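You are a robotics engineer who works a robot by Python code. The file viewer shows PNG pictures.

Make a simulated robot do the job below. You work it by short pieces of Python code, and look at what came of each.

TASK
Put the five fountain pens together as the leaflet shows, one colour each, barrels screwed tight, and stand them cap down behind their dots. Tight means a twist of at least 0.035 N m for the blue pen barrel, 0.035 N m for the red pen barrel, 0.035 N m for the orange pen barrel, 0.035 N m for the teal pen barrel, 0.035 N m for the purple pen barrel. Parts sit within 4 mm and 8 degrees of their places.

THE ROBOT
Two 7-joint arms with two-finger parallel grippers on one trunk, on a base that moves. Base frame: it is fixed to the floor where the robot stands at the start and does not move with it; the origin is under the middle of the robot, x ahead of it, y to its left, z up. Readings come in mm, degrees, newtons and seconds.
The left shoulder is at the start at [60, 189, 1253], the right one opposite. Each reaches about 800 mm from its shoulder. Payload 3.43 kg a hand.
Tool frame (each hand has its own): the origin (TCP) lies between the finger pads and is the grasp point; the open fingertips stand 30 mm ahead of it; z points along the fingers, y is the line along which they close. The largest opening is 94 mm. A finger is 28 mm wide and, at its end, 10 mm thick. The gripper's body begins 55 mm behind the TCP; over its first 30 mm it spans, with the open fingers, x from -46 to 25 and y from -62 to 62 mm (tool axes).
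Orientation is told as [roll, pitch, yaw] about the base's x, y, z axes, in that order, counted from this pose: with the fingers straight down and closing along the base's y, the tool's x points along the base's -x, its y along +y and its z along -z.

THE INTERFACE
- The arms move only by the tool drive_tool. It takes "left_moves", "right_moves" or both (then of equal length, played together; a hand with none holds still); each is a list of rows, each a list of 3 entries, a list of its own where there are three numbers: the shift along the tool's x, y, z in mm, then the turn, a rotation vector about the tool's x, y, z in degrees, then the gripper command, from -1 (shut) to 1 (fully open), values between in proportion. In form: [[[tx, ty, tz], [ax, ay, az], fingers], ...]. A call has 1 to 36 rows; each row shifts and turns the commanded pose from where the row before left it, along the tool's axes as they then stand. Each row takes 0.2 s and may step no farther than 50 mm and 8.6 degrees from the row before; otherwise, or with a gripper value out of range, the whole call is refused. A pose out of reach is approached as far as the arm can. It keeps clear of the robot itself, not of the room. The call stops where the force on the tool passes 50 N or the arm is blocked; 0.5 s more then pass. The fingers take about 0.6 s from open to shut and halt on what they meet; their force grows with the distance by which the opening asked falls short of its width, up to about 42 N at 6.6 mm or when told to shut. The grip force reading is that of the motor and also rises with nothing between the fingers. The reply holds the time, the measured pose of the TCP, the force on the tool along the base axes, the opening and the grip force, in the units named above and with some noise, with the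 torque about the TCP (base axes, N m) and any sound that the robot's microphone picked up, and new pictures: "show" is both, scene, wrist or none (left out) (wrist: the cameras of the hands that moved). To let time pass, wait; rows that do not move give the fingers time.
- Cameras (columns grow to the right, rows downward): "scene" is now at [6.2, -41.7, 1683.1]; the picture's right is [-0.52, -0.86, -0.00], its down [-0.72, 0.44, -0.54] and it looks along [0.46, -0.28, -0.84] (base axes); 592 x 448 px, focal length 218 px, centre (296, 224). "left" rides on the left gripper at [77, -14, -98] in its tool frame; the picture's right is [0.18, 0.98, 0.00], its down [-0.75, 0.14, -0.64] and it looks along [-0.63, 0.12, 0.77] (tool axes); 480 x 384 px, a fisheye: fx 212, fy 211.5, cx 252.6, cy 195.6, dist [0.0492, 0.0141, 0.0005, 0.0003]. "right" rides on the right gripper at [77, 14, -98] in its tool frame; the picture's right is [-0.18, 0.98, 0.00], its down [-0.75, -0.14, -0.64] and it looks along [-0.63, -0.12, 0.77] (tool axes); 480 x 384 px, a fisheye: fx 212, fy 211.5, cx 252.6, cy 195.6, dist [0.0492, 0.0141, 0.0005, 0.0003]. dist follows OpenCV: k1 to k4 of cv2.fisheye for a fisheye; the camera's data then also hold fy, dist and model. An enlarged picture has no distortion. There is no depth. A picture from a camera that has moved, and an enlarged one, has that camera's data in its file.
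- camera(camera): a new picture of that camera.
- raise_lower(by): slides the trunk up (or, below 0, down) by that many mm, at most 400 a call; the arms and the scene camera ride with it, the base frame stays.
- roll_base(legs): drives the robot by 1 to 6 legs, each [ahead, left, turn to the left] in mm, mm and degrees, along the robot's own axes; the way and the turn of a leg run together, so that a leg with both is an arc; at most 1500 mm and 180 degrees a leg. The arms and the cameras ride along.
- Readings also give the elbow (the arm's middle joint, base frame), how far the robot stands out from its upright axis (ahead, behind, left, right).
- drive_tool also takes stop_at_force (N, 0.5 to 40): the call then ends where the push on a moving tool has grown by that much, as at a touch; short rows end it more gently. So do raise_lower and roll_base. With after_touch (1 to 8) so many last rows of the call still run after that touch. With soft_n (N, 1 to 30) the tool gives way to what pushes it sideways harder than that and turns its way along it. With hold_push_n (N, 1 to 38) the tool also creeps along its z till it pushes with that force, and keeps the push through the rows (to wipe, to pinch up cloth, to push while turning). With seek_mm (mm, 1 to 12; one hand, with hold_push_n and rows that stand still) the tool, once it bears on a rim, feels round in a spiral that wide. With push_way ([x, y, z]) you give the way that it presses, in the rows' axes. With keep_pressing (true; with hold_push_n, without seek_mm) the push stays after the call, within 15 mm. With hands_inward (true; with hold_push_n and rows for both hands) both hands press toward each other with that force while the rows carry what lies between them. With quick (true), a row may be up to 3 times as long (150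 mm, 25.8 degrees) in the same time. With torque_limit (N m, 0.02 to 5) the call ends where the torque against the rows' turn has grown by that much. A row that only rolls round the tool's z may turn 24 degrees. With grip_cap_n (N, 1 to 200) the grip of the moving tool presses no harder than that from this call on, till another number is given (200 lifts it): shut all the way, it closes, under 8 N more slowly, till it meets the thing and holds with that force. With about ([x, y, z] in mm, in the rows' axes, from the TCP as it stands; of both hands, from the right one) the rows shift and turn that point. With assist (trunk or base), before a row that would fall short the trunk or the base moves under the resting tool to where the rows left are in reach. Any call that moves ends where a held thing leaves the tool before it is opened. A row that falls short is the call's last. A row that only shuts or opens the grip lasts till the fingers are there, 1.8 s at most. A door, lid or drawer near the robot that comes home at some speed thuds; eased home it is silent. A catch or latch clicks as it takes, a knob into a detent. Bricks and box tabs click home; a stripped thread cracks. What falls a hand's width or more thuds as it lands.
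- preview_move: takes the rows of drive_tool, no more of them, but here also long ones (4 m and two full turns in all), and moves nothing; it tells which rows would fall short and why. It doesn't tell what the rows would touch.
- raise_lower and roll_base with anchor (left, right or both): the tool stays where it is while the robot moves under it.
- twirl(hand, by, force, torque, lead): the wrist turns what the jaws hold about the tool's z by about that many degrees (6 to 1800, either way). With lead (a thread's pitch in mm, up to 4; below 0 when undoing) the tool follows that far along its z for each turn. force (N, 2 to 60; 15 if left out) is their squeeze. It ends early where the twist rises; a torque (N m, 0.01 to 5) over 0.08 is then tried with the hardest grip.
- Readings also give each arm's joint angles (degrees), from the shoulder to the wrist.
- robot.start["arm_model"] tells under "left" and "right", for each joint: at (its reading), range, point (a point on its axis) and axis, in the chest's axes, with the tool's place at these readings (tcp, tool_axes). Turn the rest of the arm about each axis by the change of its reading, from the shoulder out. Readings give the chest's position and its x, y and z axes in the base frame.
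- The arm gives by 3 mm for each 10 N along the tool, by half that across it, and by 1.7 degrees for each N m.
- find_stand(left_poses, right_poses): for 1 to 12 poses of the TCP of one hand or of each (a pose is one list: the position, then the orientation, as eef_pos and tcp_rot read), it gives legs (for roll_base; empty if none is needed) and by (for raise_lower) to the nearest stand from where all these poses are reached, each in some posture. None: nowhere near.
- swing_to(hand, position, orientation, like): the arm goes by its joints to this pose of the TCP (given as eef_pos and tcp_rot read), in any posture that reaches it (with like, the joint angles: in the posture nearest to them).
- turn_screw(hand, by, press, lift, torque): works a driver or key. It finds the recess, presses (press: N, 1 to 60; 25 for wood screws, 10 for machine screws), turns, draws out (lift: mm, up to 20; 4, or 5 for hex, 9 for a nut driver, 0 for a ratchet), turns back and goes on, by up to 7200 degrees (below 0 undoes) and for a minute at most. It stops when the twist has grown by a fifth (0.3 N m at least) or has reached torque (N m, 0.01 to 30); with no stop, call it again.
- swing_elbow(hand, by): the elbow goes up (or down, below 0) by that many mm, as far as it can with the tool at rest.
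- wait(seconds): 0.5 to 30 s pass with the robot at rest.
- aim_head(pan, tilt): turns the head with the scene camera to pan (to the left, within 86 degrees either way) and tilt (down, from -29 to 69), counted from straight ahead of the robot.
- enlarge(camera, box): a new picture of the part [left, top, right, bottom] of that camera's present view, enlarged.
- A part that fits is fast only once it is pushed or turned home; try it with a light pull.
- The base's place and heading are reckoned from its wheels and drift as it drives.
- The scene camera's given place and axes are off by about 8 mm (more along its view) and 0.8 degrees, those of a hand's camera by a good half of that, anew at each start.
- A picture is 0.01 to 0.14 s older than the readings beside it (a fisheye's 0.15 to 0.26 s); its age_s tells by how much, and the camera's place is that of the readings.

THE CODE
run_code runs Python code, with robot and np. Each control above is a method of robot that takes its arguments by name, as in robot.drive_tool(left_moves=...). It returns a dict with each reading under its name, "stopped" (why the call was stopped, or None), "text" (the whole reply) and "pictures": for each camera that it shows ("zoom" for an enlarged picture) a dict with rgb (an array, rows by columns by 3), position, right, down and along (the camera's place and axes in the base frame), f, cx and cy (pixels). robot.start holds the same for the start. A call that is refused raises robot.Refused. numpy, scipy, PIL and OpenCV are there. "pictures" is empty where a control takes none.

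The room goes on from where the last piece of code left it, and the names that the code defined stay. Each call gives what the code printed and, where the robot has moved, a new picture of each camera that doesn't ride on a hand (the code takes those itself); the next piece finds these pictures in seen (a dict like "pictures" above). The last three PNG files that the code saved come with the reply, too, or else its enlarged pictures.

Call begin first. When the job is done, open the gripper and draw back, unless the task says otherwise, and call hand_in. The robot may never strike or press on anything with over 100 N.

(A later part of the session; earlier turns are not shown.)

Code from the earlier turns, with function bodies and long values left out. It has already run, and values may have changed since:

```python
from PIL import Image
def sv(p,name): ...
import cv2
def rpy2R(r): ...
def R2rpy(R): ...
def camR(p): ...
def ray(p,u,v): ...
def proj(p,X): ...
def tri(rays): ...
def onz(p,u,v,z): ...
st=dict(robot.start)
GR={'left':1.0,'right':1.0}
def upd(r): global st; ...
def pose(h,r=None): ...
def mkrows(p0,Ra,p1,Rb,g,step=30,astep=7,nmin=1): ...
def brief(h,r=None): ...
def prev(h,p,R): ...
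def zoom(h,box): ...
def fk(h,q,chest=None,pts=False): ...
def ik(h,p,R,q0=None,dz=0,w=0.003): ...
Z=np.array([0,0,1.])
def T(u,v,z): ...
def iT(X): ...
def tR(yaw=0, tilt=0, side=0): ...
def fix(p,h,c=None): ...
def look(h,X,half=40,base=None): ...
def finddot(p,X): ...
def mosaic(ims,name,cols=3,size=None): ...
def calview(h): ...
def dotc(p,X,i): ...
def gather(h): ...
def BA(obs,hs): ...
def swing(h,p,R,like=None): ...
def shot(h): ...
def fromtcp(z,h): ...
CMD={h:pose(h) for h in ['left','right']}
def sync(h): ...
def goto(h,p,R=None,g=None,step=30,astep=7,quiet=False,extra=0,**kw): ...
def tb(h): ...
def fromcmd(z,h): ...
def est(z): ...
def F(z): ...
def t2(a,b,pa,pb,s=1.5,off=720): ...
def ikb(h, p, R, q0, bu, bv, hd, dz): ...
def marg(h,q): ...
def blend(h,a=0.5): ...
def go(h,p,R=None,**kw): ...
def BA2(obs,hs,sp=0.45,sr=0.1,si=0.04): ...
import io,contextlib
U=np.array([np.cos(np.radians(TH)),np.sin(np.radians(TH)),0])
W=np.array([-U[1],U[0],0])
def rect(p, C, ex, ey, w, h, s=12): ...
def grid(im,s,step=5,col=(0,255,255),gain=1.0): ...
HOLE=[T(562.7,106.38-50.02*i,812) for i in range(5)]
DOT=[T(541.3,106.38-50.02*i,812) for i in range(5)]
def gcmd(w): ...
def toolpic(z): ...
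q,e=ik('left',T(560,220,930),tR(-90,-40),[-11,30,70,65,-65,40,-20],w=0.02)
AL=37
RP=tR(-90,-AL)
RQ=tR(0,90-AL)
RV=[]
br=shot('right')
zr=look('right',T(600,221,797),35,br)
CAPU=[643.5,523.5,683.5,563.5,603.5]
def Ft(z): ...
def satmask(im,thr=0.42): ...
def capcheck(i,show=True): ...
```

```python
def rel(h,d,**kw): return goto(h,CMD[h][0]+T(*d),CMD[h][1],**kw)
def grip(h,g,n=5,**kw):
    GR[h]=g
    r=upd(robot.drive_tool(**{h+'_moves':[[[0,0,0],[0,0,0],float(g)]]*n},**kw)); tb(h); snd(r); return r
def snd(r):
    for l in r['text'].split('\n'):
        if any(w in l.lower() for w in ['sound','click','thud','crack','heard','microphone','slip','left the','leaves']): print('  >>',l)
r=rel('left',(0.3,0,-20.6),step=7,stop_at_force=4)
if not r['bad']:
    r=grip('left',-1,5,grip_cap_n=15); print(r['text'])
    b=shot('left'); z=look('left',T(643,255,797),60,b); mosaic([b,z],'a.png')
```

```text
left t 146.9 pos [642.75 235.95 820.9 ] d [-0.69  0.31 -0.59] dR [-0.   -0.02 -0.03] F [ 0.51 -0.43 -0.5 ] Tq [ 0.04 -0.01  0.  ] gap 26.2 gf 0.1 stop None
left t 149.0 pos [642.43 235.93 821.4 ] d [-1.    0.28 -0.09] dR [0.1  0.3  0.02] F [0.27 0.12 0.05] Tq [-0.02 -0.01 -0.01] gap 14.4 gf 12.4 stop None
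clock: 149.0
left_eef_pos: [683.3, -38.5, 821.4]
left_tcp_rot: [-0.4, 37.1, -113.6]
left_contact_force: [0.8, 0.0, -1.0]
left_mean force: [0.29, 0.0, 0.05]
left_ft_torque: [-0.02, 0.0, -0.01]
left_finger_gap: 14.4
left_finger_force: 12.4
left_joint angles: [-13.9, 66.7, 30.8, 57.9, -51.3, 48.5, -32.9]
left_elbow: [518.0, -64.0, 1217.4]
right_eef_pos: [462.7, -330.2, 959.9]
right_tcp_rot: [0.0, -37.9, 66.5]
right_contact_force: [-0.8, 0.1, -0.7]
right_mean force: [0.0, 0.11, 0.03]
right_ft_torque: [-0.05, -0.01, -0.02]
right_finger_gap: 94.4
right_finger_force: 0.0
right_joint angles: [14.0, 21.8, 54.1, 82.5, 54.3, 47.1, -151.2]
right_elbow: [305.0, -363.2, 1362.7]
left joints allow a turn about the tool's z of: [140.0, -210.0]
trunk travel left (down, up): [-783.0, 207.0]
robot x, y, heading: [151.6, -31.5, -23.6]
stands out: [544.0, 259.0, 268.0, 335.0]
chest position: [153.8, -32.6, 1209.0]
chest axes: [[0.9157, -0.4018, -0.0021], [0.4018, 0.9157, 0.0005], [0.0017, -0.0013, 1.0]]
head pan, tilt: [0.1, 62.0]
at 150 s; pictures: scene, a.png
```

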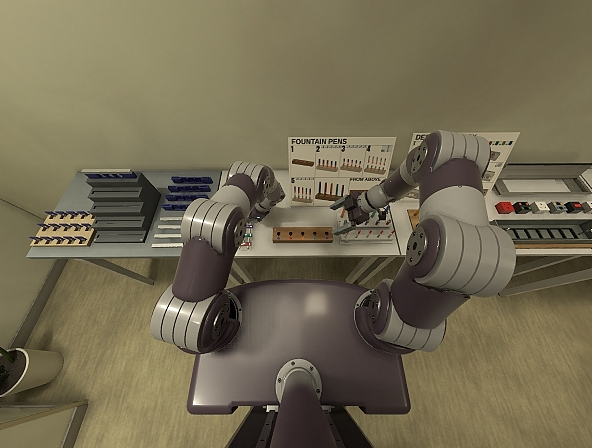

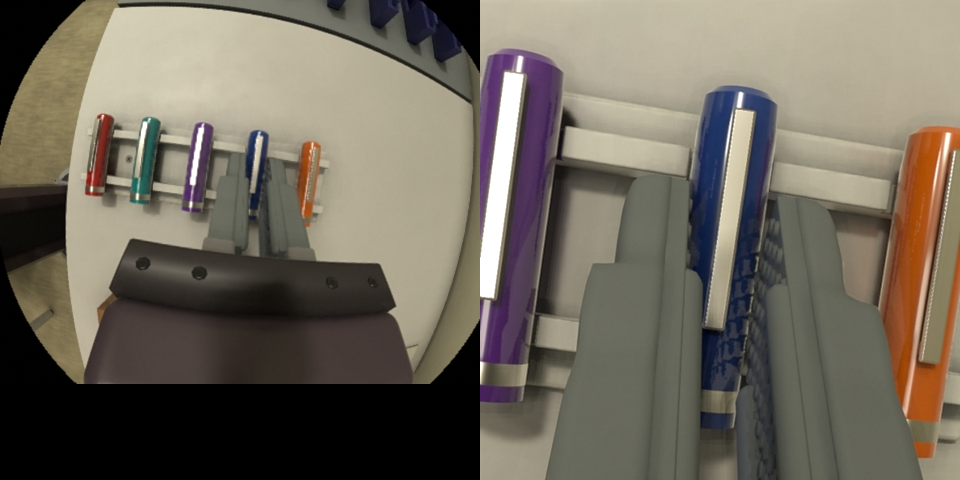

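```python
# cap frame in the tool: point on the axis at the closed end, from the pick geometry
CAPEND=RP.T@(T(0,284.0-235.8,797-821.3)); print(CAPEND, iT(RQ@CAPEND))
r=rel('left',(0,0,15),step=5,stop_at_force=5)
if not r['bad']:
    go('left',T(590,225,920),RP)
    q,e=ik('left',T(535,106,930),RQ,[-35,12,86,85,32,-56,3],w=0.02); print(q,e)
    swing('left',T(535,106,930),RQ,q); sync('left'); snd(st)
    go('left',HOLE[0]+12*Z-RQ@CAPEND,RQ)
    b=shot('left'); z=look('left',HOLE[0]+12*Z,45,b)
    br=shot('right'); zr=look('right',HOLE[0]+25*Z,30,br)
    mosaic([b,z,br,zr],'a.png',2)
```

```text
[23.87  0.   48.41] [ 24.3   0.  -48.2]
left t 150.5 pos [643.29 235.21 836.1 ] d [-0.15 -0.44 -0.39] dR [0.   0.22 0.06] F [-1.29 -1.54  0.3 ] Tq [ 0.01 -0.03 -0.02] gap 14.4 gf 12.2 stop None
left t 151.7 pos [588.96 225.54 919.8 ] d [-1.04  0.54 -0.2 ] dR [0.1  0.   0.19] F [-0.1  -0.26  0.2 ] Tq [ 0.02 -0.01  0.02] gap 14.4 gf 12.4 stop None
[-35.95   7.61  85.26  90.55  34.87 -55.8    2.37] 0.001400367824893163
Traceback (most recent call last):
  File "code30", line 8, in <module>
    swing('left',T(535,106,930),RQ,q); sync('left'); snd(st)
    ~~~~~^^^^^^^^^^^^^^^^^^^^^^^^^^^^
  File "code10", line 6, in swing
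    r=upd(robot.swing_to(hand=h,position=[float(x) for x in p],orientation=[float(x) for x in R2rpy(R)],**kw)); brief(h); print(st[h+'_joint angles']); return r
          ~~~~~~~~~~~~~~^^^^^^^^^^^^^^^^^^^^^^^^^^^^^^^^^^^^^^^^^^^^^^^^^^^^^^^^^^^^^^^^^^^^^^^^^^^^^^^^^^^^^
Refused: it found no way there; nothing moved
at 152 s; pictures: scene
```

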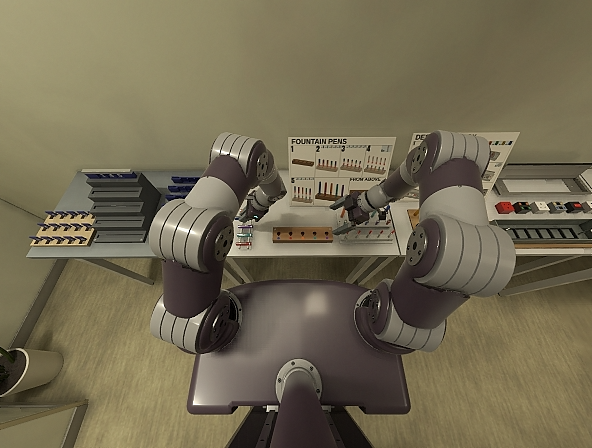

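```python
qa=np.array(st['left_joint angles']); print(qa)
for s in np.linspace(0,1,7):
    p,R,P=fk('left',qa+s*(q-qa),pts=True); print(iT(p),iT(P[5]))
for p in [(520,106,950),(510,110,965)]:
    q,e=ik('left',T(*p),RQ,[-35,12,80,95,32,-56,3],w=0.02); print(q,e)
    try:
        swing('left',T(*p),RQ,q); sync('left'); snd(st); break
    except robot.Refused as ex: print(ex)
```

```text
[-17.2  40.5  39.1  79.7 -52.   46.8 -27.1]
[588.92 226.8  921.05] [ 588.3   103.8  1085.05]
[551.04 160.67 885.91] [ 553.64   93.9  1079.72]
[528.06 102.29 870.2 ] [ 517.63   88.06 1074.44]
[521.16  62.96 869.55] [ 480.81   86.35 1069.18]
[525.76  50.24 880.03] [ 443.77   88.82 1063.92]
[533.49  66.08 899.95] [ 407.06   95.4  1058.64]
[535. 106. 930.] [ 371.24  105.98 1053.32]
[-38.71   6.49  79.11 100.54  36.47 -57.87   4.48] 0.0017669530812017189
it found no way there; nothing moved
[-39.76   2.57  78.01 105.72  37.39 -57.93   4.7 ] 0.0026607357570107965
it found no way there; nothing moved
at 152 s; pictures: scene
```

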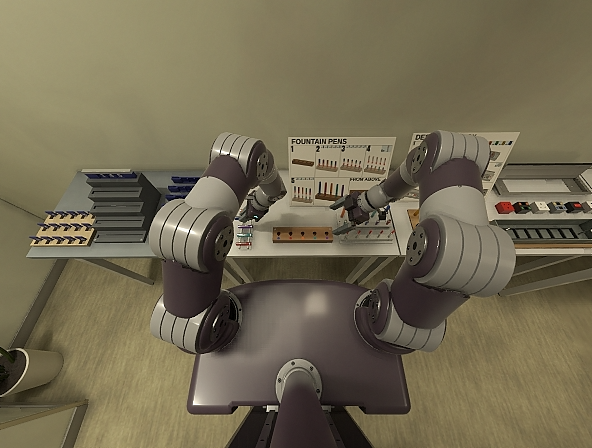

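```python
def sswing(h,p,R,q0,zmin=905):
    q,e=ik(h,p,R,q0,w=0.02); qa=np.array(st[h+'_joint angles'])
    path=np.array([iT(fk(h,qa+s*(q-qa))[0]) for s in np.linspace(0,1,15)])
    print('swing',q.round(),round(e,2),'range',path.min(0),path.max(0))
    assert e<0.5 and path[:,2].min()>zmin
    r=upd(robot.swing_to(hand=h,position=[float(x) for x in p],orientation=[float(x) for x in R2rpy(R)],like=[float(x) for x in q]))
    sync(h); snd(r); print(st[h+'_joint angles'],r['stopped']); return r
def to_place():
    go('left',T(530,190,960),tR(0,0),quiet=True)
    sswing('left',T(535,150,940),RQ,[-25,8,85,92,25,-58,3])
to_place()
go('left',HOLE[0]+12*Z-RQ@CAPEND,RQ)
b=shot('left'); z=look('left',HOLE[0]+12*Z,45,b)
br=shot('right'); zr=look('right',HOLE[0]+25*Z,30,br)
mosaic([b,z,br,zr],'a.png',2)
```

```text
swing [-24.   4.  85.  97.  23. -59.   3.] 0.0 range [528.64 143.36 923.6 ] [546.57 190.26 960.05]
Traceback (most recent call last):
  File "code32", line 12, in <module>
    to_place()
    ~~~~~~~~^^
  File "code32", line 11, in to_place
    sswing('left',T(535,150,940),RQ,[-25,8,85,92,25,-58,3])
    ~~~~~~^^^^^^^^^^^^^^^^^^^^^^^^^^^^^^^^^^^^^^^^^^^^^^^^^
  File "code32", line 7, in sswing
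    r=upd(robot.swing_to(hand=h,position=[float(x) for x in p],orientation=[float(x) for x in R2rpy(R)],like=[float(x) for x in q]))
          ~~~~~~~~~~~~~~^^^^^^^^^^^^^^^^^^^^^^^^^^^^^^^^^^^^^^^^^^^^^^^^^^^^^^^^^^^^^^^^^^^^^^^^^^^^^^^^^^^^^^^^^^^^^^^^^^^^^^^^^^^
Refused: it found no way there; nothing moved
at 155 s; pictures: scene
```

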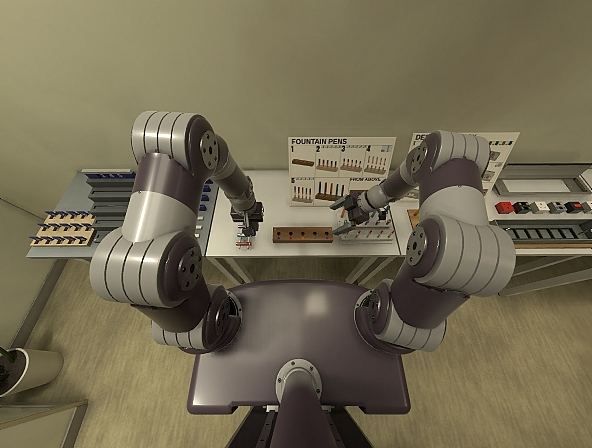

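```python
p,R,P=fk('left',st['left_joint angles'],pts=True); print(iT(P[0]),st['left_joint angles'])
VS=iT(P[0])[1]
go('left',T(550,VS,950),tR(0,0)); print(st['left_joint angles'])
def prv(h,wps):
    p0,Ra=CMD[h]; rows=[]
    for p,R in wps:
        rows+=mkrows(p0,Ra,p,R,GR[h],45,8.5); p0,Ra=p,R
    r=robot.preview_move(**{h+'_moves':rows}); print(len(rows),r['text']); return 'fall short' not in r['text']
prv('left',[(T(550,VS,920),RQ),(HOLE[0]+12*Z-RQ@CAPEND,RQ),(HOLE[4]+12*Z-RQ@CAPEND,RQ)])
```

```text
[ 212.96  222.53 1110.46] [-5.4, 15.1, 46.1, 99.9, 0.5, 19.0, 5.4]
left t 156.4 pos [549.71 222.08 948.7 ] d [-0.29 -0.45 -1.3 ] dR [-0.   -0.1  -0.31] F [-0.87 -0.27 -0.1 ] Tq [ 0.01  0.03 -0.01] gap 14.4 gf 12.0 stop None
[0.6, 19.2, 45.3, 95.6, 0.0, 19.7, -0.6]
15 every row is in reach
at 156 s; pictures: scene
```

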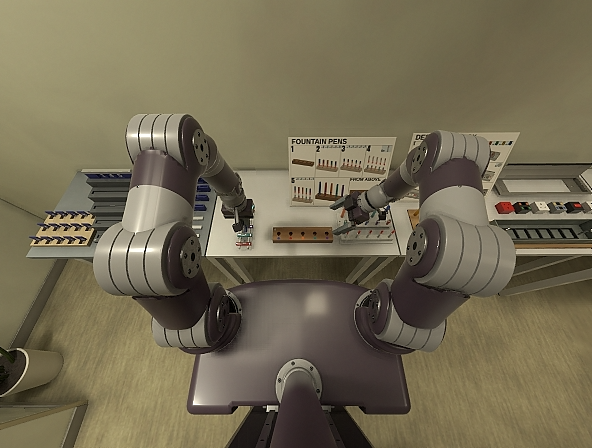

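```python
r=go('left',T(550,VS,920),RQ); print(st['left_joint angles'])
assert not r['bad']
r=go('left',HOLE[0]+40*Z-RQ@CAPEND,RQ); print(st['left_joint angles'])
assert not r['bad']
go('left',HOLE[0]+12*Z-RQ@CAPEND,RQ)
b=shot('left'); z=look('left',HOLE[0]+12*Z,45,b)
br=shot('right'); zr=look('right',HOLE[0]+25*Z,30,br)
mosaic([b,z,br,zr],'a.png',2)
```

```text
left t 158.3 pos [548.46 222.95 921.4 ] d [-1.54  0.43  1.4 ] dR [0.12 0.2  0.05] F [ 0.01  0.22 -0.6 ] Tq [ 0.   -0.03  0.  ] gap 14.4 gf 12.5 stop None
[0.7, 13.1, 80.3, 98.3, -0.3, -64.6, -0.2]
left t 160.1 pos [537.4  107.47 900.1 ] d [-1.    1.09 -0.1 ] dR [0.18 0.2  0.03] F [-0.96 -0.31  0.1 ] Tq [-0.02  0.    0.  ] gap 14.4 gf 12.2 stop None
[-34.7, 20.7, 78.1, 91.0, 31.6, -61.0, 6.3]
left t 160.8 pos [538.4  106.92 873.  ] d [-0.    0.54  0.8 ] dR [-0.3  -0.3   0.09] F [-0.25 -0.43 -0.7 ] Tq [ 0.   -0.01 -0.01] gap 14.4 gf 12.2 stop None
at 162 s; pictures: scene, a.png
```

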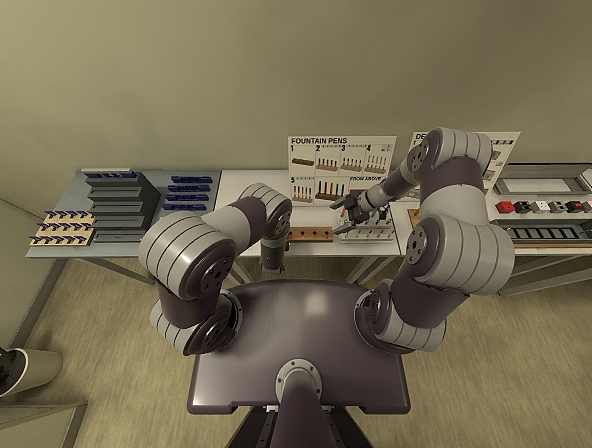

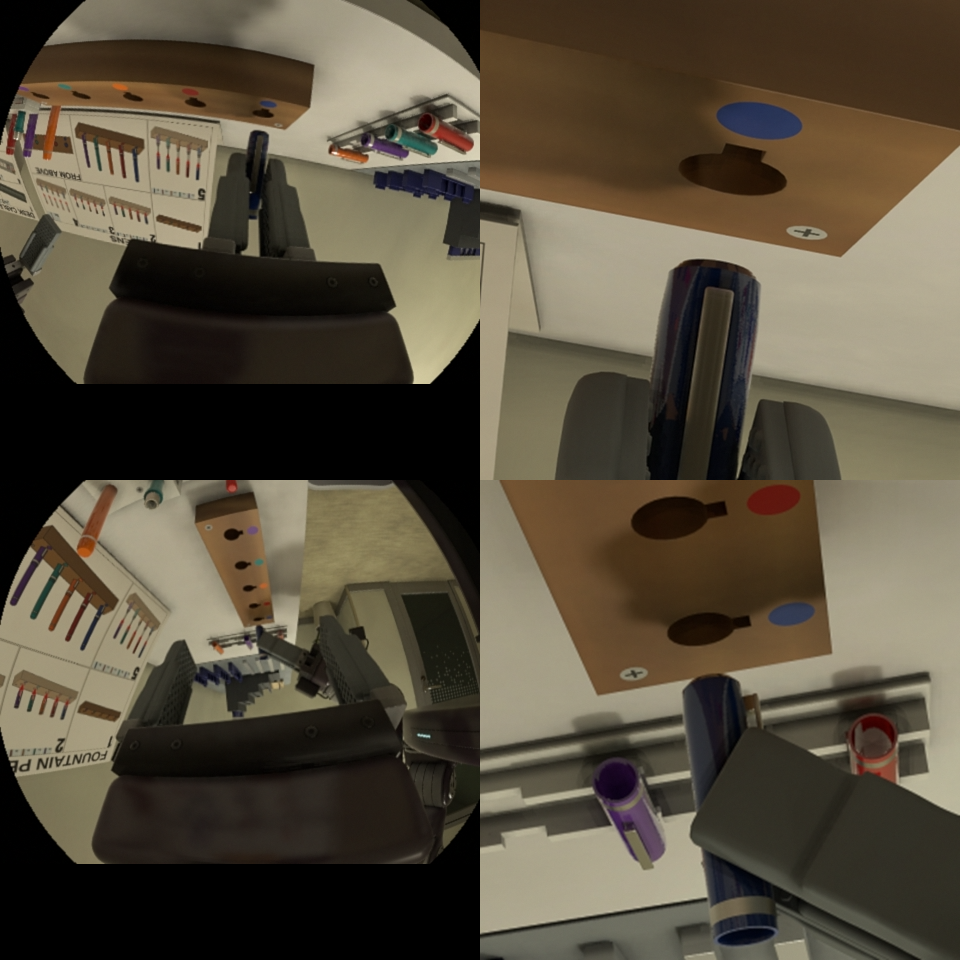

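```python
def dotc2(p,X,i,pf=None):
    # dot centre in picture p (pixels), found in a rectified top view
    pf=pf or F(p); s=10
    im=cv2.GaussianBlur(rect(pf,X,-W,U,26,26,s).astype(np.float32),(0,0),1.5)+4
    R_,G_,B_=im[...,0],im[...,1],im[...,2]
    sc=np.log([B_/R_,R_/G_,R_/B_,G_/R_,B_/G_][i])
    inn=np.median(sc[115:145,115:145]); out=np.median(np.r_[sc[100:160,10:40].ravel(),sc[100:160,-40:-10].ravel()])
    if inn-out<0.15: return None
    m=(sc>(inn+out)/2).astype(np.uint8); m[im.max(2)<12]=0
    n,lab=cv2.connectedComponents(m); k=lab[130,130]
    if k==0: return None
    cs,_=cv2.findContours((lab==k).astype(np.uint8),cv2.RETR_EXTERNAL,cv2.CHAIN_APPROX_NONE)
    c=max(cs,key=cv2.contourArea)[:,0].astype(float); P=(c-129.5)/s
    so=np.linalg.lstsq(np.c_[2*P,np.ones(len(P))],(P**2).sum(1),rcond=None)[0]; rr=np.sqrt(so[2]+so[:2]@so[:2])
    res=np.std(np.linalg.norm(P-so[:2],axis=1))
    if not(4.8<rr<6.3 and res<0.35): return None
    return proj(pf,X-so[0]*W-so[1]*U)
def anchor(z,i,zd=None):
    # corrected camera for picture z, shifted so that dot i (seen in zd) is where it belongs
    zd=zd or z; uv=dotc2(zd,DOT[i],i); p=F(z)
    if uv is None: print('no dot'); return p
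    o,d=ray(F(zd),*uv); e=DOT[i]-o; e=e-d*(e@d); p['position']=p['position']+e; p['shift']=e; return p
def sidev(p,C,w=36,h=60,s=12):
    n=C-p['position']; n[2]=0; n/=np.linalg.norm(n); ex=np.cross(n,Z)
    return rect(p,C,ex,Z,w,h,s),ex
def pair(im,s,z0,z1,r,tol=0.35,rng=3.5):
    # centre of a pair of upright edges, 2r apart, between heights z0..z1 (mm from the picture's middle)
    H,Wd=im.shape[:2]; a=cv2.GaussianBlur(im.astype(np.float32),(0,0),1.2)[int(H/2-z1*s):int(H/2-z0*s)]
    a=np.log(a+12); g=np.linalg.norm(np.gradient(a,axis=1),axis=2).mean(0)
    xs=(np.arange(Wd)-Wd/2+.5)/s; best=(0,0,0)
    for c in np.arange(-rng,rng,0.025):
        for rr in np.arange(r-tol,r+tol+.01,0.05):
            v=np.interp(c-rr,xs,g)*np.interp(c+rr,xs,g)
            if v>best[0]: best=(v,c,rr)
    return best[1],best[2]
def mark(im,s,items):
    H,Wd=im.shape[:2]
    for z0,z1,c,r in items:
        for xx in (c-r,c+r):
            X=int(round(Wd/2+xx*s-.5))
            for yy in range(int(H/2-z1*s),int(H/2-z0*s),6): im[yy:yy+3,X]=(255,255,0)
    return im
out=[]
for zz in (z,zr):
    p=anchor(zz,0); im,ex=sidev(p,HOLE[0]+25*Z,40,70)
    it=[(a,b_,*pair(im,12,a,b_,r_)) for a,b_,r_ in [(-8,-4,7.0),(-1,4,7.3)]]
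    print(iT(p['shift']),iT(ex),np.round(it,2)); out.append(mark(grid(im,12,5,gain=1.5),12,it))
mosaic(out,'a.png')
```

```text
[ 0.24 -0.73  0.36] [ 0.11 -0.99  0.  ] [[-8.   -4.    0.3   7.1 ]
 [-1.    4.    0.2   7.25]]
[-0.94  0.68  1.31] [ 1.   -0.07  0.  ] [[-8.   -4.   -0.35  6.8 ]
 [-1.    4.   -0.18  7.3 ]]
at 162 s; pictures: a.png
```

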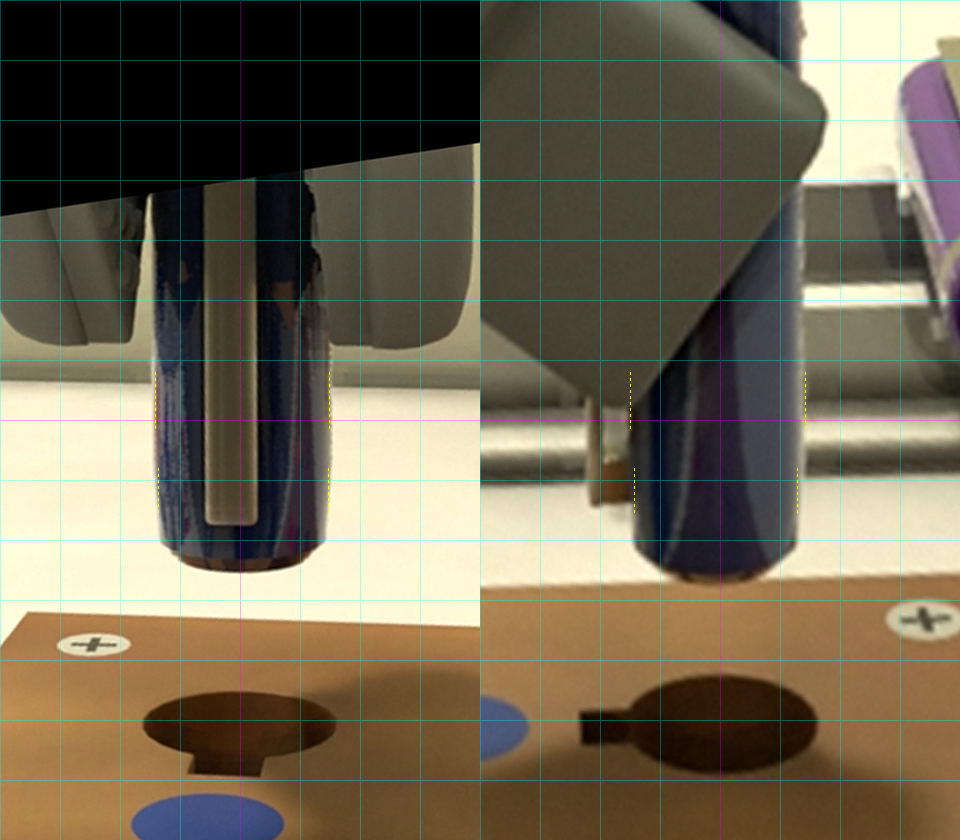

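```python
r=rel('left',(0.3,0.25,-8),step=4,stop_at_force=3)
if not r['bad']: r=rel('left',(0,0,-20),step=2,stop_at_force=3)
snd(r)
b=shot('left'); tb('left'); z=look('left',HOLE[0]+12*Z,45,b)
br=shot('right'); zr=look('right',HOLE[0]+25*Z,30,br)
mosaic([z.get('rgb')[::-1,::-1],zr['rgb'][::-1,::-1]],'a.png',2)
```

```text
left t 162.7 pos [538.34 106.79 865.2 ] d [-0.35 -0.    0.76] dR [-0.27 -0.21 -0.02] F [0.76 0.   0.3 ] Tq [ 0.01  0.   -0.01] gap 14.4 gf 12.2 stop None
left t 165.0 pos [539.54 106.55 845.4 ] d [ 0.84 -0.25  0.96] dR [-0.27 -0.11 -0.12] F [ 0.15 -0.59 -1.4 ] Tq [-0.    0.01 -0.02] gap 14.4 gf 12.9 stop None
left t 165.5 pos [539.28 106.65 845.5 ] d [ 0.58 -0.14  1.06] dR [-0.27 -0.11 -0.02] F [0.44 0.18 0.03] Tq [-0.01 -0.02  0.01] gap 14.4 gf 12.5 stop None
at 166 s; pictures: scene, a.png
```

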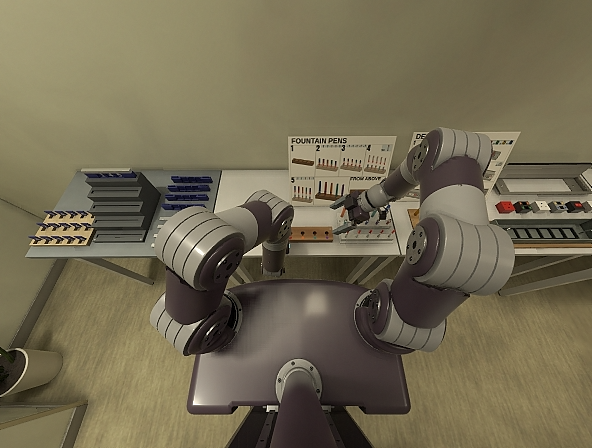

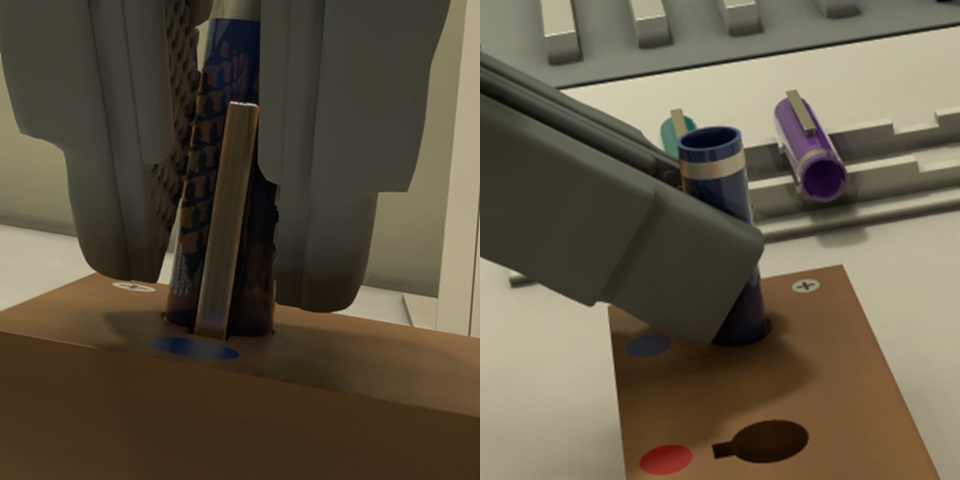

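```python
r=rel('left',(0,0,-1.5),step=1.5,stop_at_force=3)
grip('left',gcmd(26),5)
r=rel('left',(-25,0,30),step=10)
b=shot('left'); z=look('left',HOLE[0]+15*Z,45,b)
br=shot('right'); zr=look('right',HOLE[0]+20*Z,30,br)
out=[]
for zz in (z,zr):
    p=anchor(zz,0); im,ex=sidev(p,HOLE[0]+20*Z,40,60); out.append(grid(im,12,5,gain=1.5))
mosaic(out,'a.png')
```

```text
left t 167.2 pos [538.72 105.43 844.4 ] d [ 0.02 -1.37  1.46] dR [-0.15 -0.01  0.14] F [-0.73  2.19 -1.  ] Tq [0.07 0.01 0.01] gap 14.4 gf 12.3 stop None
left t 168.6 pos [538.64 104.85 844.7 ] d [-0.06 -1.94  1.76] dR [-0.15 -0.21 -0.16] F [-0.1   0.29 -0.24] Tq [ 0.03 -0.01  0.01] gap 26.3 gf 0.0 stop None
left t 169.7 pos [513.54 105.44 873.5 ] d [-0.15 -1.36  0.56] dR [-0.15 -0.21 -0.16] F [ 0.46  0.2  -0.5 ] Tq [-0.03  0.05  0.03] gap 26.3 gf 0.1 stop None
at 171 s; pictures: scene, a.png
```

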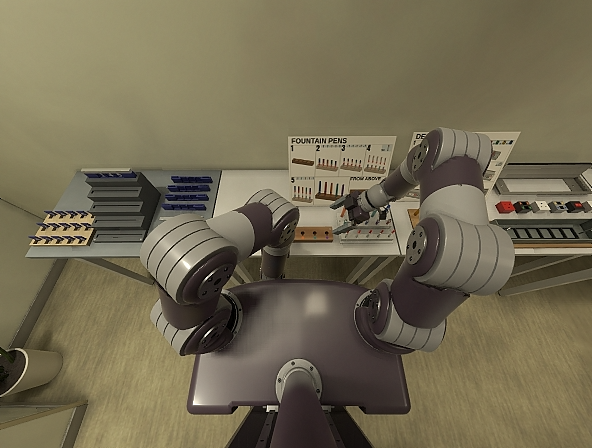

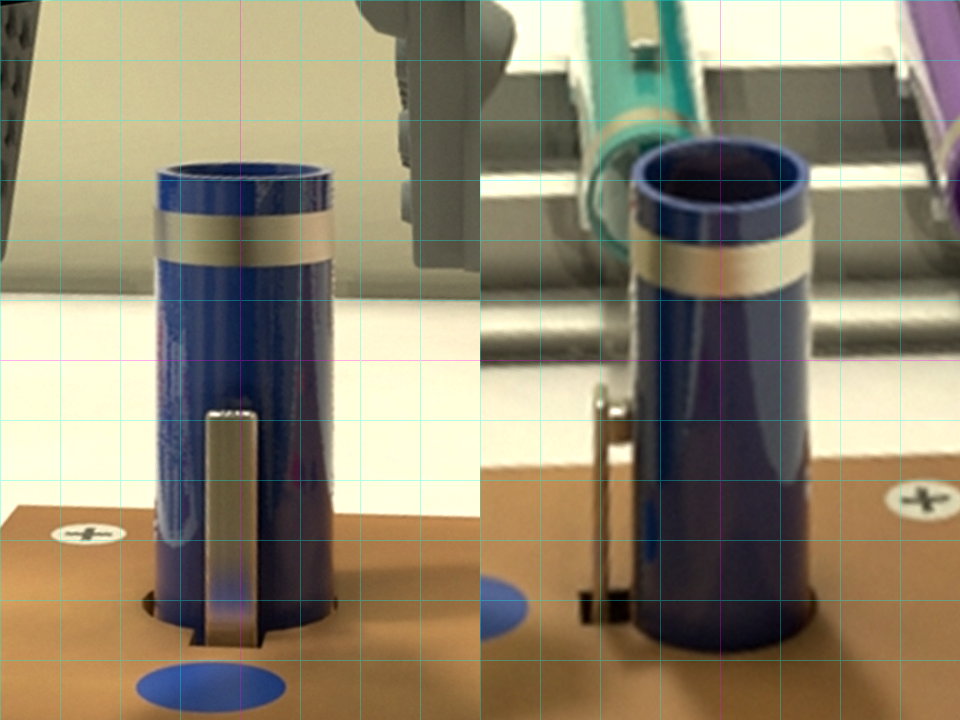

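```python
def ok(r):
    assert not r['bad']; return r
def pickcap(i):
    c=iT(CMD['left'][0])
    ok(go('left',T(c[0],c[1],915),RQ,quiet=True))
    ok(go('left',T(550,VS,920),RQ,quiet=True))
    ok(go('left',T(550,VS,950),tR(0,0),quiet=True))
    ok(go('left',T(570,230,900),RP,quiet=True,g=gcmd(26))); print(st['left_joint angles'])
    ok(go('left',T(CAPU[i]-0.5,235.6,870),RP,quiet=True))
    ok(go('left',T(CAPU[i]-0.5,235.6,842),RP))
    du,tc=capcheck(i,False); assert abs(du)<2.5
    ok(rel('left',(du+0.2,0,-20.6),step=7,stop_at_force=4))
    r=grip('left',-1,5,grip_cap_n=15); assert 13.5<st['left_finger_gap']<15.3
    ok(rel('left',(0,0,15),step=5,stop_at_force=5))
    ok(go('left',T(570,230,900),RP,quiet=True))
    ok(go('left',T(550,VS,950),tR(0,0),quiet=True))
    ok(go('left',T(550,VS,925),RQ,quiet=True)); print(st['left_joint angles'])
    hv=iT(HOLE[i])[1]
    ok(go('right',T(555,min(-120,hv-170),960),tR(90,38),quiet=True))
    ok(go('left',HOLE[i]+60*Z-RQ@CAPEND,RQ,quiet=True)); print(st['left_joint angles'])
    ok(go('left',HOLE[i]+12*Z-RQ@CAPEND,RQ))
def capalign(i):
    b=shot('left'); z=look('left',HOLE[i]+12*Z,45,b)
    br=shot('right'); zr=look('right',HOLE[i]+20*Z,30,br)
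    out=[];A=[];B=[]
    for zz in (z,zr):
        p=anchor(zz,i); im,ex=sidev(p,HOLE[i]+25*Z,40,70)
        it=[(a,b_,*pair(im,12,a,b_,r_)) for a,b_,r_ in [(-8,-4,7.0)]]
        print(iT(p.get('shift',np.zeros(3))),iT(ex),np.round(it,2)); out.append(mark(grid(im,12,5,gain=1.5),12,it))
        A.append(iT(ex)[:2]);B.append(it[0][2])
    mosaic(out,'a.png'); d=np.linalg.solve(A,B); print('offset',d); return d
pickcap(1); d=capalign(1)
```

```text
[-17.4, 61.2, 9.2, 101.1, -62.6, 40.2, -12.4]
left t 181.4 pos [523.11 235.96 841.5 ] d [ 0.11  0.36 -0.5 ] dR [-0.    0.08  0.15] F [ 0.16  0.39 -0.1 ] Tq [-0.01 -0.    0.  ] gap 26.3 gf 0.0 stop None
tcp [521.7  235.46 841.5 ] cap offset u [0.6 0.7 0.7 0.7]
left t 183.2 pos [522.2  235.56 821.6 ] d [-1.71 -0.14  0.35] dR [ 0.   -0.18 -0.08] F [-0.7   1.11 -0.6 ] Tq [ 0.03 -0.03  0.01] gap 26.3 gf 0.0 stop None
left t 185.1 pos [522.17 235.12 821.4 ] d [-1.74 -0.59  0.15] dR [ 0.1  -0.18  0.02] F [-0.03  0.25  0.6 ] Tq [ 0.01 -0.01 -0.02] gap 14.2 gf 12.2 stop None
left t 186.2 pos [523.51 236.57 836.1 ] d [-0.4   0.86 -0.15] dR [ 0.1  -0.18  0.02] F [ 0.97 -0.23  0.  ] Tq [ 0.06 -0.02 -0.06] gap 14.2 gf 12.1 stop None
[1.3, 40.5, 44.2, 122.5, -0.9, -80.4, -0.4]
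[-44.9, 42.4, 38.2, 115.4, 38.7, -65.1, 12.5]
left t 196.0 pos [536.52  56.1  870.9 ] d [-1.88 -0.26 -1.3 ] dR [-0.   -0.2  -0.01] F [-0.13  0.05 -0.3 ] Tq [ 0.04 -0.02  0.01] gap 14.2 gf 12.5 stop None
[ 0.07 -0.18  0.12] [ 0.11 -0.99  0.  ] [[-8.   -4.    3.45  6.65]]
[-0.94  0.51  0.84] [ 1.   -0.08  0.  ] [[-8.   -4.   -2.83  7.2 ]]
offset [-3.12 -3.81]
at 197 s; pictures: scene, a.png
```

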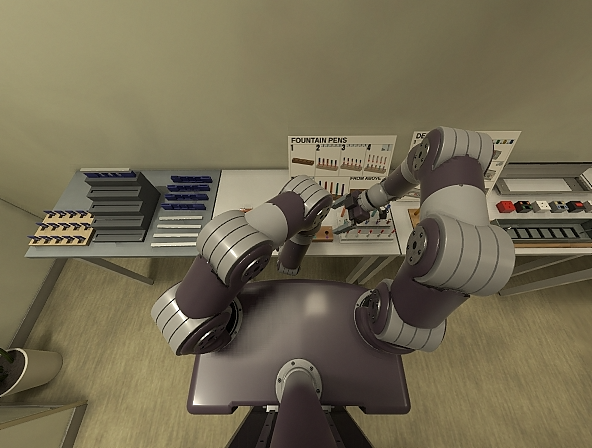

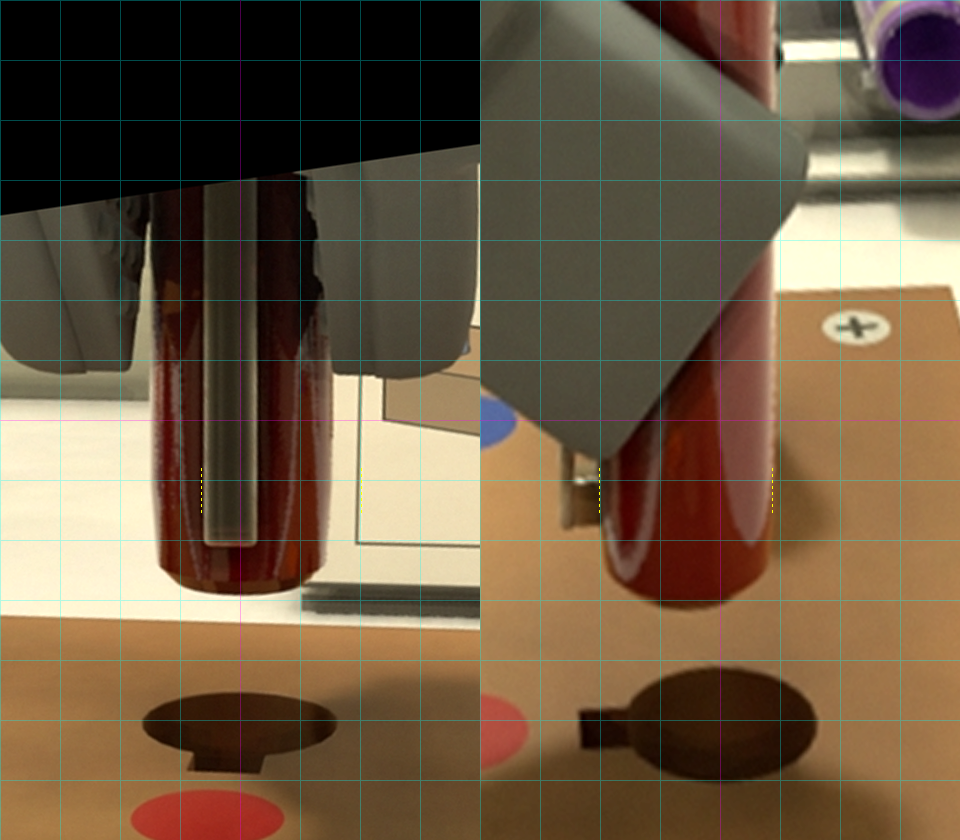

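```python
def capalign(i,hz=12):
    b=shot('left'); z=look('left',HOLE[i]+12*Z,45,b)
    br=shot('right'); zr=look('right',HOLE[i]+20*Z,30,br)
    out=[];A=[];B=[]
    for zz,rg in ((z,1.8),(zr,3.5)):
        p=anchor(zz,i); im,ex=sidev(p,HOLE[i]+15*Z,40,50)
        a=hz-15+3.5; it=[(a,a+3,*pair(im,12,a,a+3,6.95,0.25,rg))]
        print(iT(p.get('shift',np.zeros(3))),iT(ex),np.round(it,2)); out.append(mark(grid(im,12,5,gain=1.5),12,it))
        A.append(iT(ex)[:2]);B.append(it[0][2])
    mosaic(out,'a.png'); d=np.linalg.solve(A,B); print('offset',d); return d
ok(rel('left',(2.64,0.5,-5),step=4,stop_at_force=3))
d=capalign(1,6)
```

```text
left t 197.7 pos [540.56  57.09 867.5 ] d [0.08 0.3  0.69] dR [ 0.06 -0.04  0.07] F [-0.65  0.48 -0.1 ] Tq [ 0.01 -0.02  0.  ] gap 14.2 gf 12.7 stop None
[-0.05 -0.38 -0.27] [ 0.11 -0.99  0.  ] [[-5.5 -2.5 -0.2  6.7]]
[-0.91  0.54  0.89] [ 1.   -0.08  0.  ] [[-5.5  -2.5   0.37  6.9 ]]
offset [0.39 0.24]
at 199 s; pictures: scene, a.png
```

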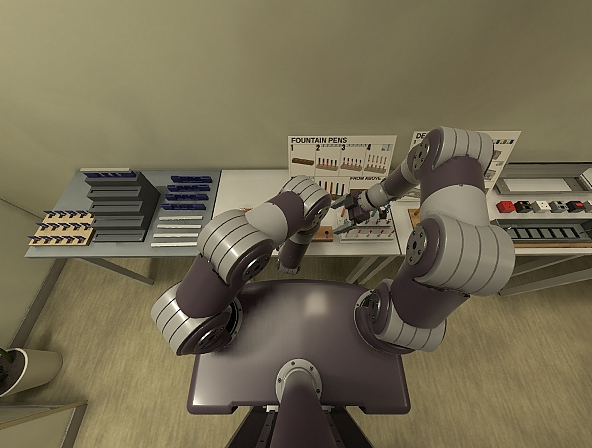

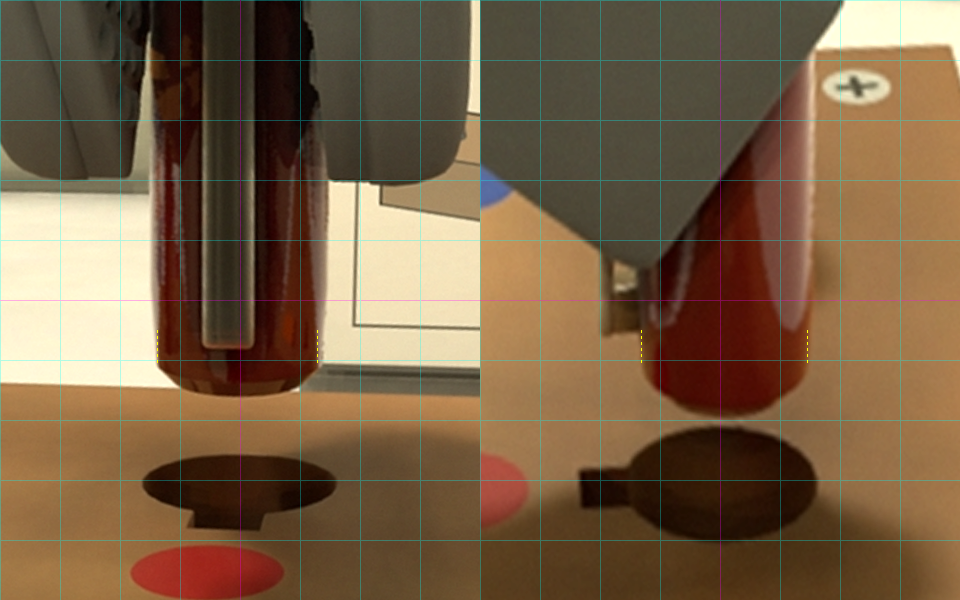

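```python
TOPS={}
def putcap(i,d,dz):
    r=ok(rel('left',(-d[0],-d[1],-dz),step=2,stop_at_force=3)); snd(r)
    grip('left',gcmd(26),5)
    ok(rel('left',(-25,0,30),step=10,quiet=True))
    b=shot('left'); z=look('left',HOLE[i]+15*Z,45,b)
    p=anchor(z,i); im,ex=sidev(p,HOLE[i]+20*Z,40,50); Image.fromarray(grid(im,12,5,gain=1.5)).save('b.png')
def fullcap(i):
    pickcap(i); d=capalign(i,12)
    assert np.abs(d).max()<3.6
    ok(rel('left',(-d[0],-d[1],-5),step=4,stop_at_force=3))
    return capalign(i,7)
putcap(1,(0.25,0.05),23.5)
d=fullcap(2)
```

```text
!! ["stopped in row 10 (left hand): the force on the tool changed by as much as was asked; the commanded pose now lies on the row's line, as far along as the tool got"]
left t 201.2 pos [541.6   57.21 851.3 ] d [0. 0. 0.] dR [0. 0. 0.] F [-2.16 -1.04 -0.4 ] Tq [-0.04  0.08 -0.05] gap 14.2 gf 12.3 stop stopped in row 10 (left hand): the force on the tool changed by as much as was asked; the commanded pose now lies on the row's line, as far along as the tool got
Traceback (most recent call last):
  File "code40", line 14, in <module>
    putcap(1,(0.25,0.05),23.5)
    ~~~~~~^^^^^^^^^^^^^^^^^^^^
  File "code40", line 4, in putcap
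    r=ok(rel('left',(-d[0],-d[1],-dz),step=2,stop_at_force=3)); snd(r)
  File "code38", line 3, in ok
    assert not r['bad']; return r
           ^^^^^^^^^^^^
AssertionError
at 201 s; pictures: scene
```

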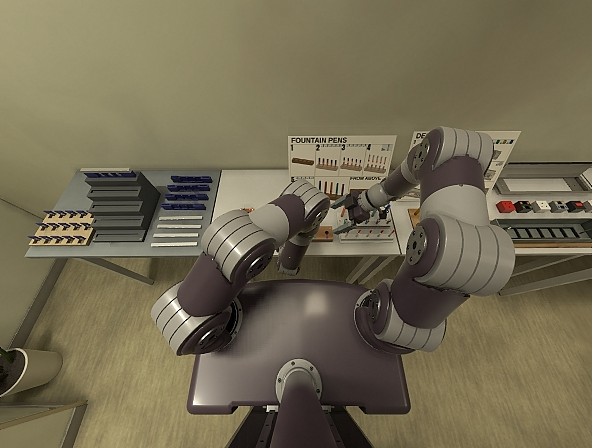

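```python
shot('left'); tb('left')
r=rel('left',(-0.7,-0.3,-1),step=2,stop_at_force=5)
r=rel('left',(0,0,-6.5),step=2,stop_at_force=5)
b=shot('left'); tb('left'); z=look('left',HOLE[1]+12*Z,45,b)
br=shot('right'); zr=look('right',HOLE[1]+25*Z,30,br)
mosaic([z.get('rgb')[::-1,::-1],zr['rgb'][::-1,::-1]],'a.png',2)
```

```text
left t 201.7 pos [541.69  57.25 851.4 ] d [0.09 0.04 0.1 ] dR [ 0.  -0.1  0.1] F [-2.13 -0.92 -0.1 ] Tq [-0.03  0.09 -0.02] gap 14.2 gf 12.6 stop None
left t 202.2 pos [541.07  58.18 850.4 ] d [0.17 1.27 0.1 ] dR [0.06 0.   0.18] F [-0.73 -1.08 -0.4 ] Tq [-0.03  0.03 -0.04] gap 14.2 gf 12.8 stop None
left t 203.5 pos [540.56  56.32 845.2 ] d [-0.33 -0.58  1.4 ] dR [ 0.06 -0.2   0.08] F [0.37 0.16 0.5 ] Tq [-0.01 -0.02  0.  ] gap 14.2 gf 12.1 stop None
left t 204.0 pos [540.6   56.23 845.3 ] d [-0.29 -0.67  1.5 ] dR [ 0.06 -0.2   0.08] F [ 0.03 -0.06  0.22] Tq [-0.02 -0.01  0.  ] gap 14.2 gf 12.5 stop None
at 205 s; pictures: scene, a.png
```

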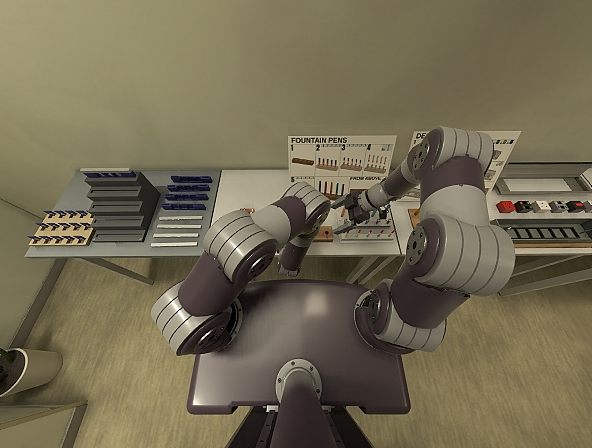

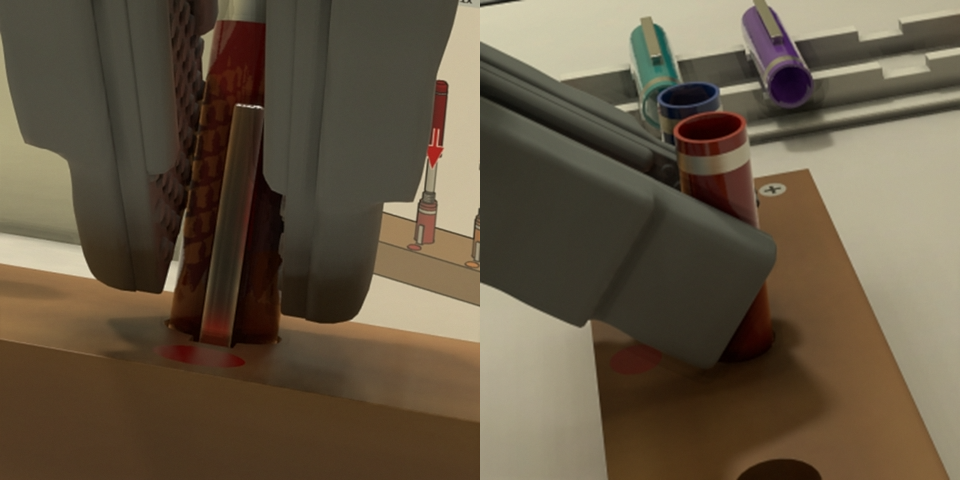

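```python
def mf(h,t=0.5):
    upd(robot.wait(seconds=t)); return iT(st[h+'_mean force'])
def descend(h,dz,thr=3.5,step=2,fzmax=2.0,tries=5):
    zt=CMD[h][0][2]-dz
    for k in range(tries):
        rem=CMD[h][0][2]-zt
        if rem<0.4: return True
        with contextlib.redirect_stdout(io.StringIO()): r=rel(h,(0,0,-rem),step=step,stop_at_force=thr)
        snd(r); f=mf(h); print('  desc',iT(pose(h)[0]),'F',f,'stopped' if r['bad'] else '')
        if not r['bad']: return True
        if 'force' not in str(r['stopped']): print(r['text']); return False
        fl=np.hypot(*f[:2])
        if f[2]>fzmax and f[2]>0.8*fl: return False
        if fl>0.7:
            d=f[:2]/fl*(fl/6.7+0.3); rel(h,(d[0],d[1],0),quiet=True)
    return False
def relcap(i):
    grip('left',gcmd(26),5)
    ok(rel('left',(-25,0,30),step=10,quiet=True))
    b=shot('left'); z=look('left',HOLE[i]+15*Z,45,b)
    p=anchor(z,i); im,ex=sidev(p,HOLE[i]+20*Z,40,50); Image.fromarray(grid(im,12,5,gain=1.5)).save('b.png')
def putcap(i,d,dz):
    ok(rel('left',(-d[0],-d[1],-3),step=2,stop_at_force=3,quiet=True))
    assert descend('left',dz-3)
    relcap(i)
relcap(1)
d=fullcap(2)
```

```text
left t 205.9 pos [540.48  56.51 845.5 ] d [-0.41 -0.4   1.7 ] dR [ 0.12 -0.1  -0.04] F [-0.2  -0.04 -0.09] Tq [-0.02 -0.01 -0.04] gap 26.3 gf 0.0 stop None
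[-17.7, 52.2, 18.0, 98.5, -59.2, 42.0, -16.5]
left t 217.8 pos [682.36 234.56 841.4 ] d [-0.64 -1.04 -0.6 ] dR [ 0.   -0.32 -0.05] F [-0.75  0.22  0.6 ] Tq [-0.03 -0.03 -0.03] gap 26.3 gf 0.0 stop None
tcp [682.13 234.57 841.6 ] cap offset u [1.35 1.3  1.4  1.35]
left t 220.2 pos [683.46 237.55 821.  ] d [-0.9   2.26 -0.22] dR [-0.1 -0.3 -0.1] F [ 0.26 -0.1  -0.2 ] Tq [-0.01 -0.03  0.02] gap 26.3 gf 0.0 stop None
left t 222.2 pos [683.92 237.74 821.5 ] d [-0.44  2.46  0.28] dR [ 0.   -0.22 -0.04] F [ 0.09 -0.07 -0.05] Tq [-0.01  0.03 -0.01] gap 14.3 gf 12.2 stop None
left t 223.2 pos [682.39 235.99 836.9 ] d [-1.97  0.7   0.68] dR [ 0.   -0.22 -0.14] F [-0.08  0.95  0.  ] Tq [ 0.01 -0.03  0.02] gap 14.3 gf 12.4 stop None
[1.4, 33.5, 52.1, 118.1, -0.8, -76.6, -0.2]
[-52.5, 39.3, 41.3, 106.3, 48.8, -57.4, 6.6]
left t 235.1 pos [537.91   7.78 872.9 ] d [-0.49  1.44  0.7 ] dR [ 0.06 -0.   -0.03] F [-0.54 -0.01 -0.6 ] Tq [-0.02 -0.01  0.01] gap 14.3 gf 12.1 stop None
[ 0.25 -0.35  0.51] [ 0.1 -1.   0. ] [[ 0.5   3.5  -1.38  6.7 ]]
[-0.93  0.36  0.57] [ 1.   -0.08  0.  ] [[ 0.5   3.5  -1.28  6.7 ]]
offset [-1.17  1.27]
left t 236.8 pos [539.07   6.11 867.7 ] d [-0.35  0.6   0.29] dR [ 0.04 -0.   -0.02] F [ 0.46 -0.56 -0.2 ] Tq [ 0.    0.   -0.01] gap 14.3 gf 12.6 stop None
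[ 0.01 -0.26 -0.07] [ 0.11 -0.99  0.  ] [[-4.5  -1.5   0.32  6.7 ]]
[-0.84  0.35  0.56] [ 1.   -0.08  0.  ] [[-4.5  -1.5  -0.25  6.8 ]]
offset [-0.28 -0.36]
at 238 s; pictures: scene, b.png, a.png
```

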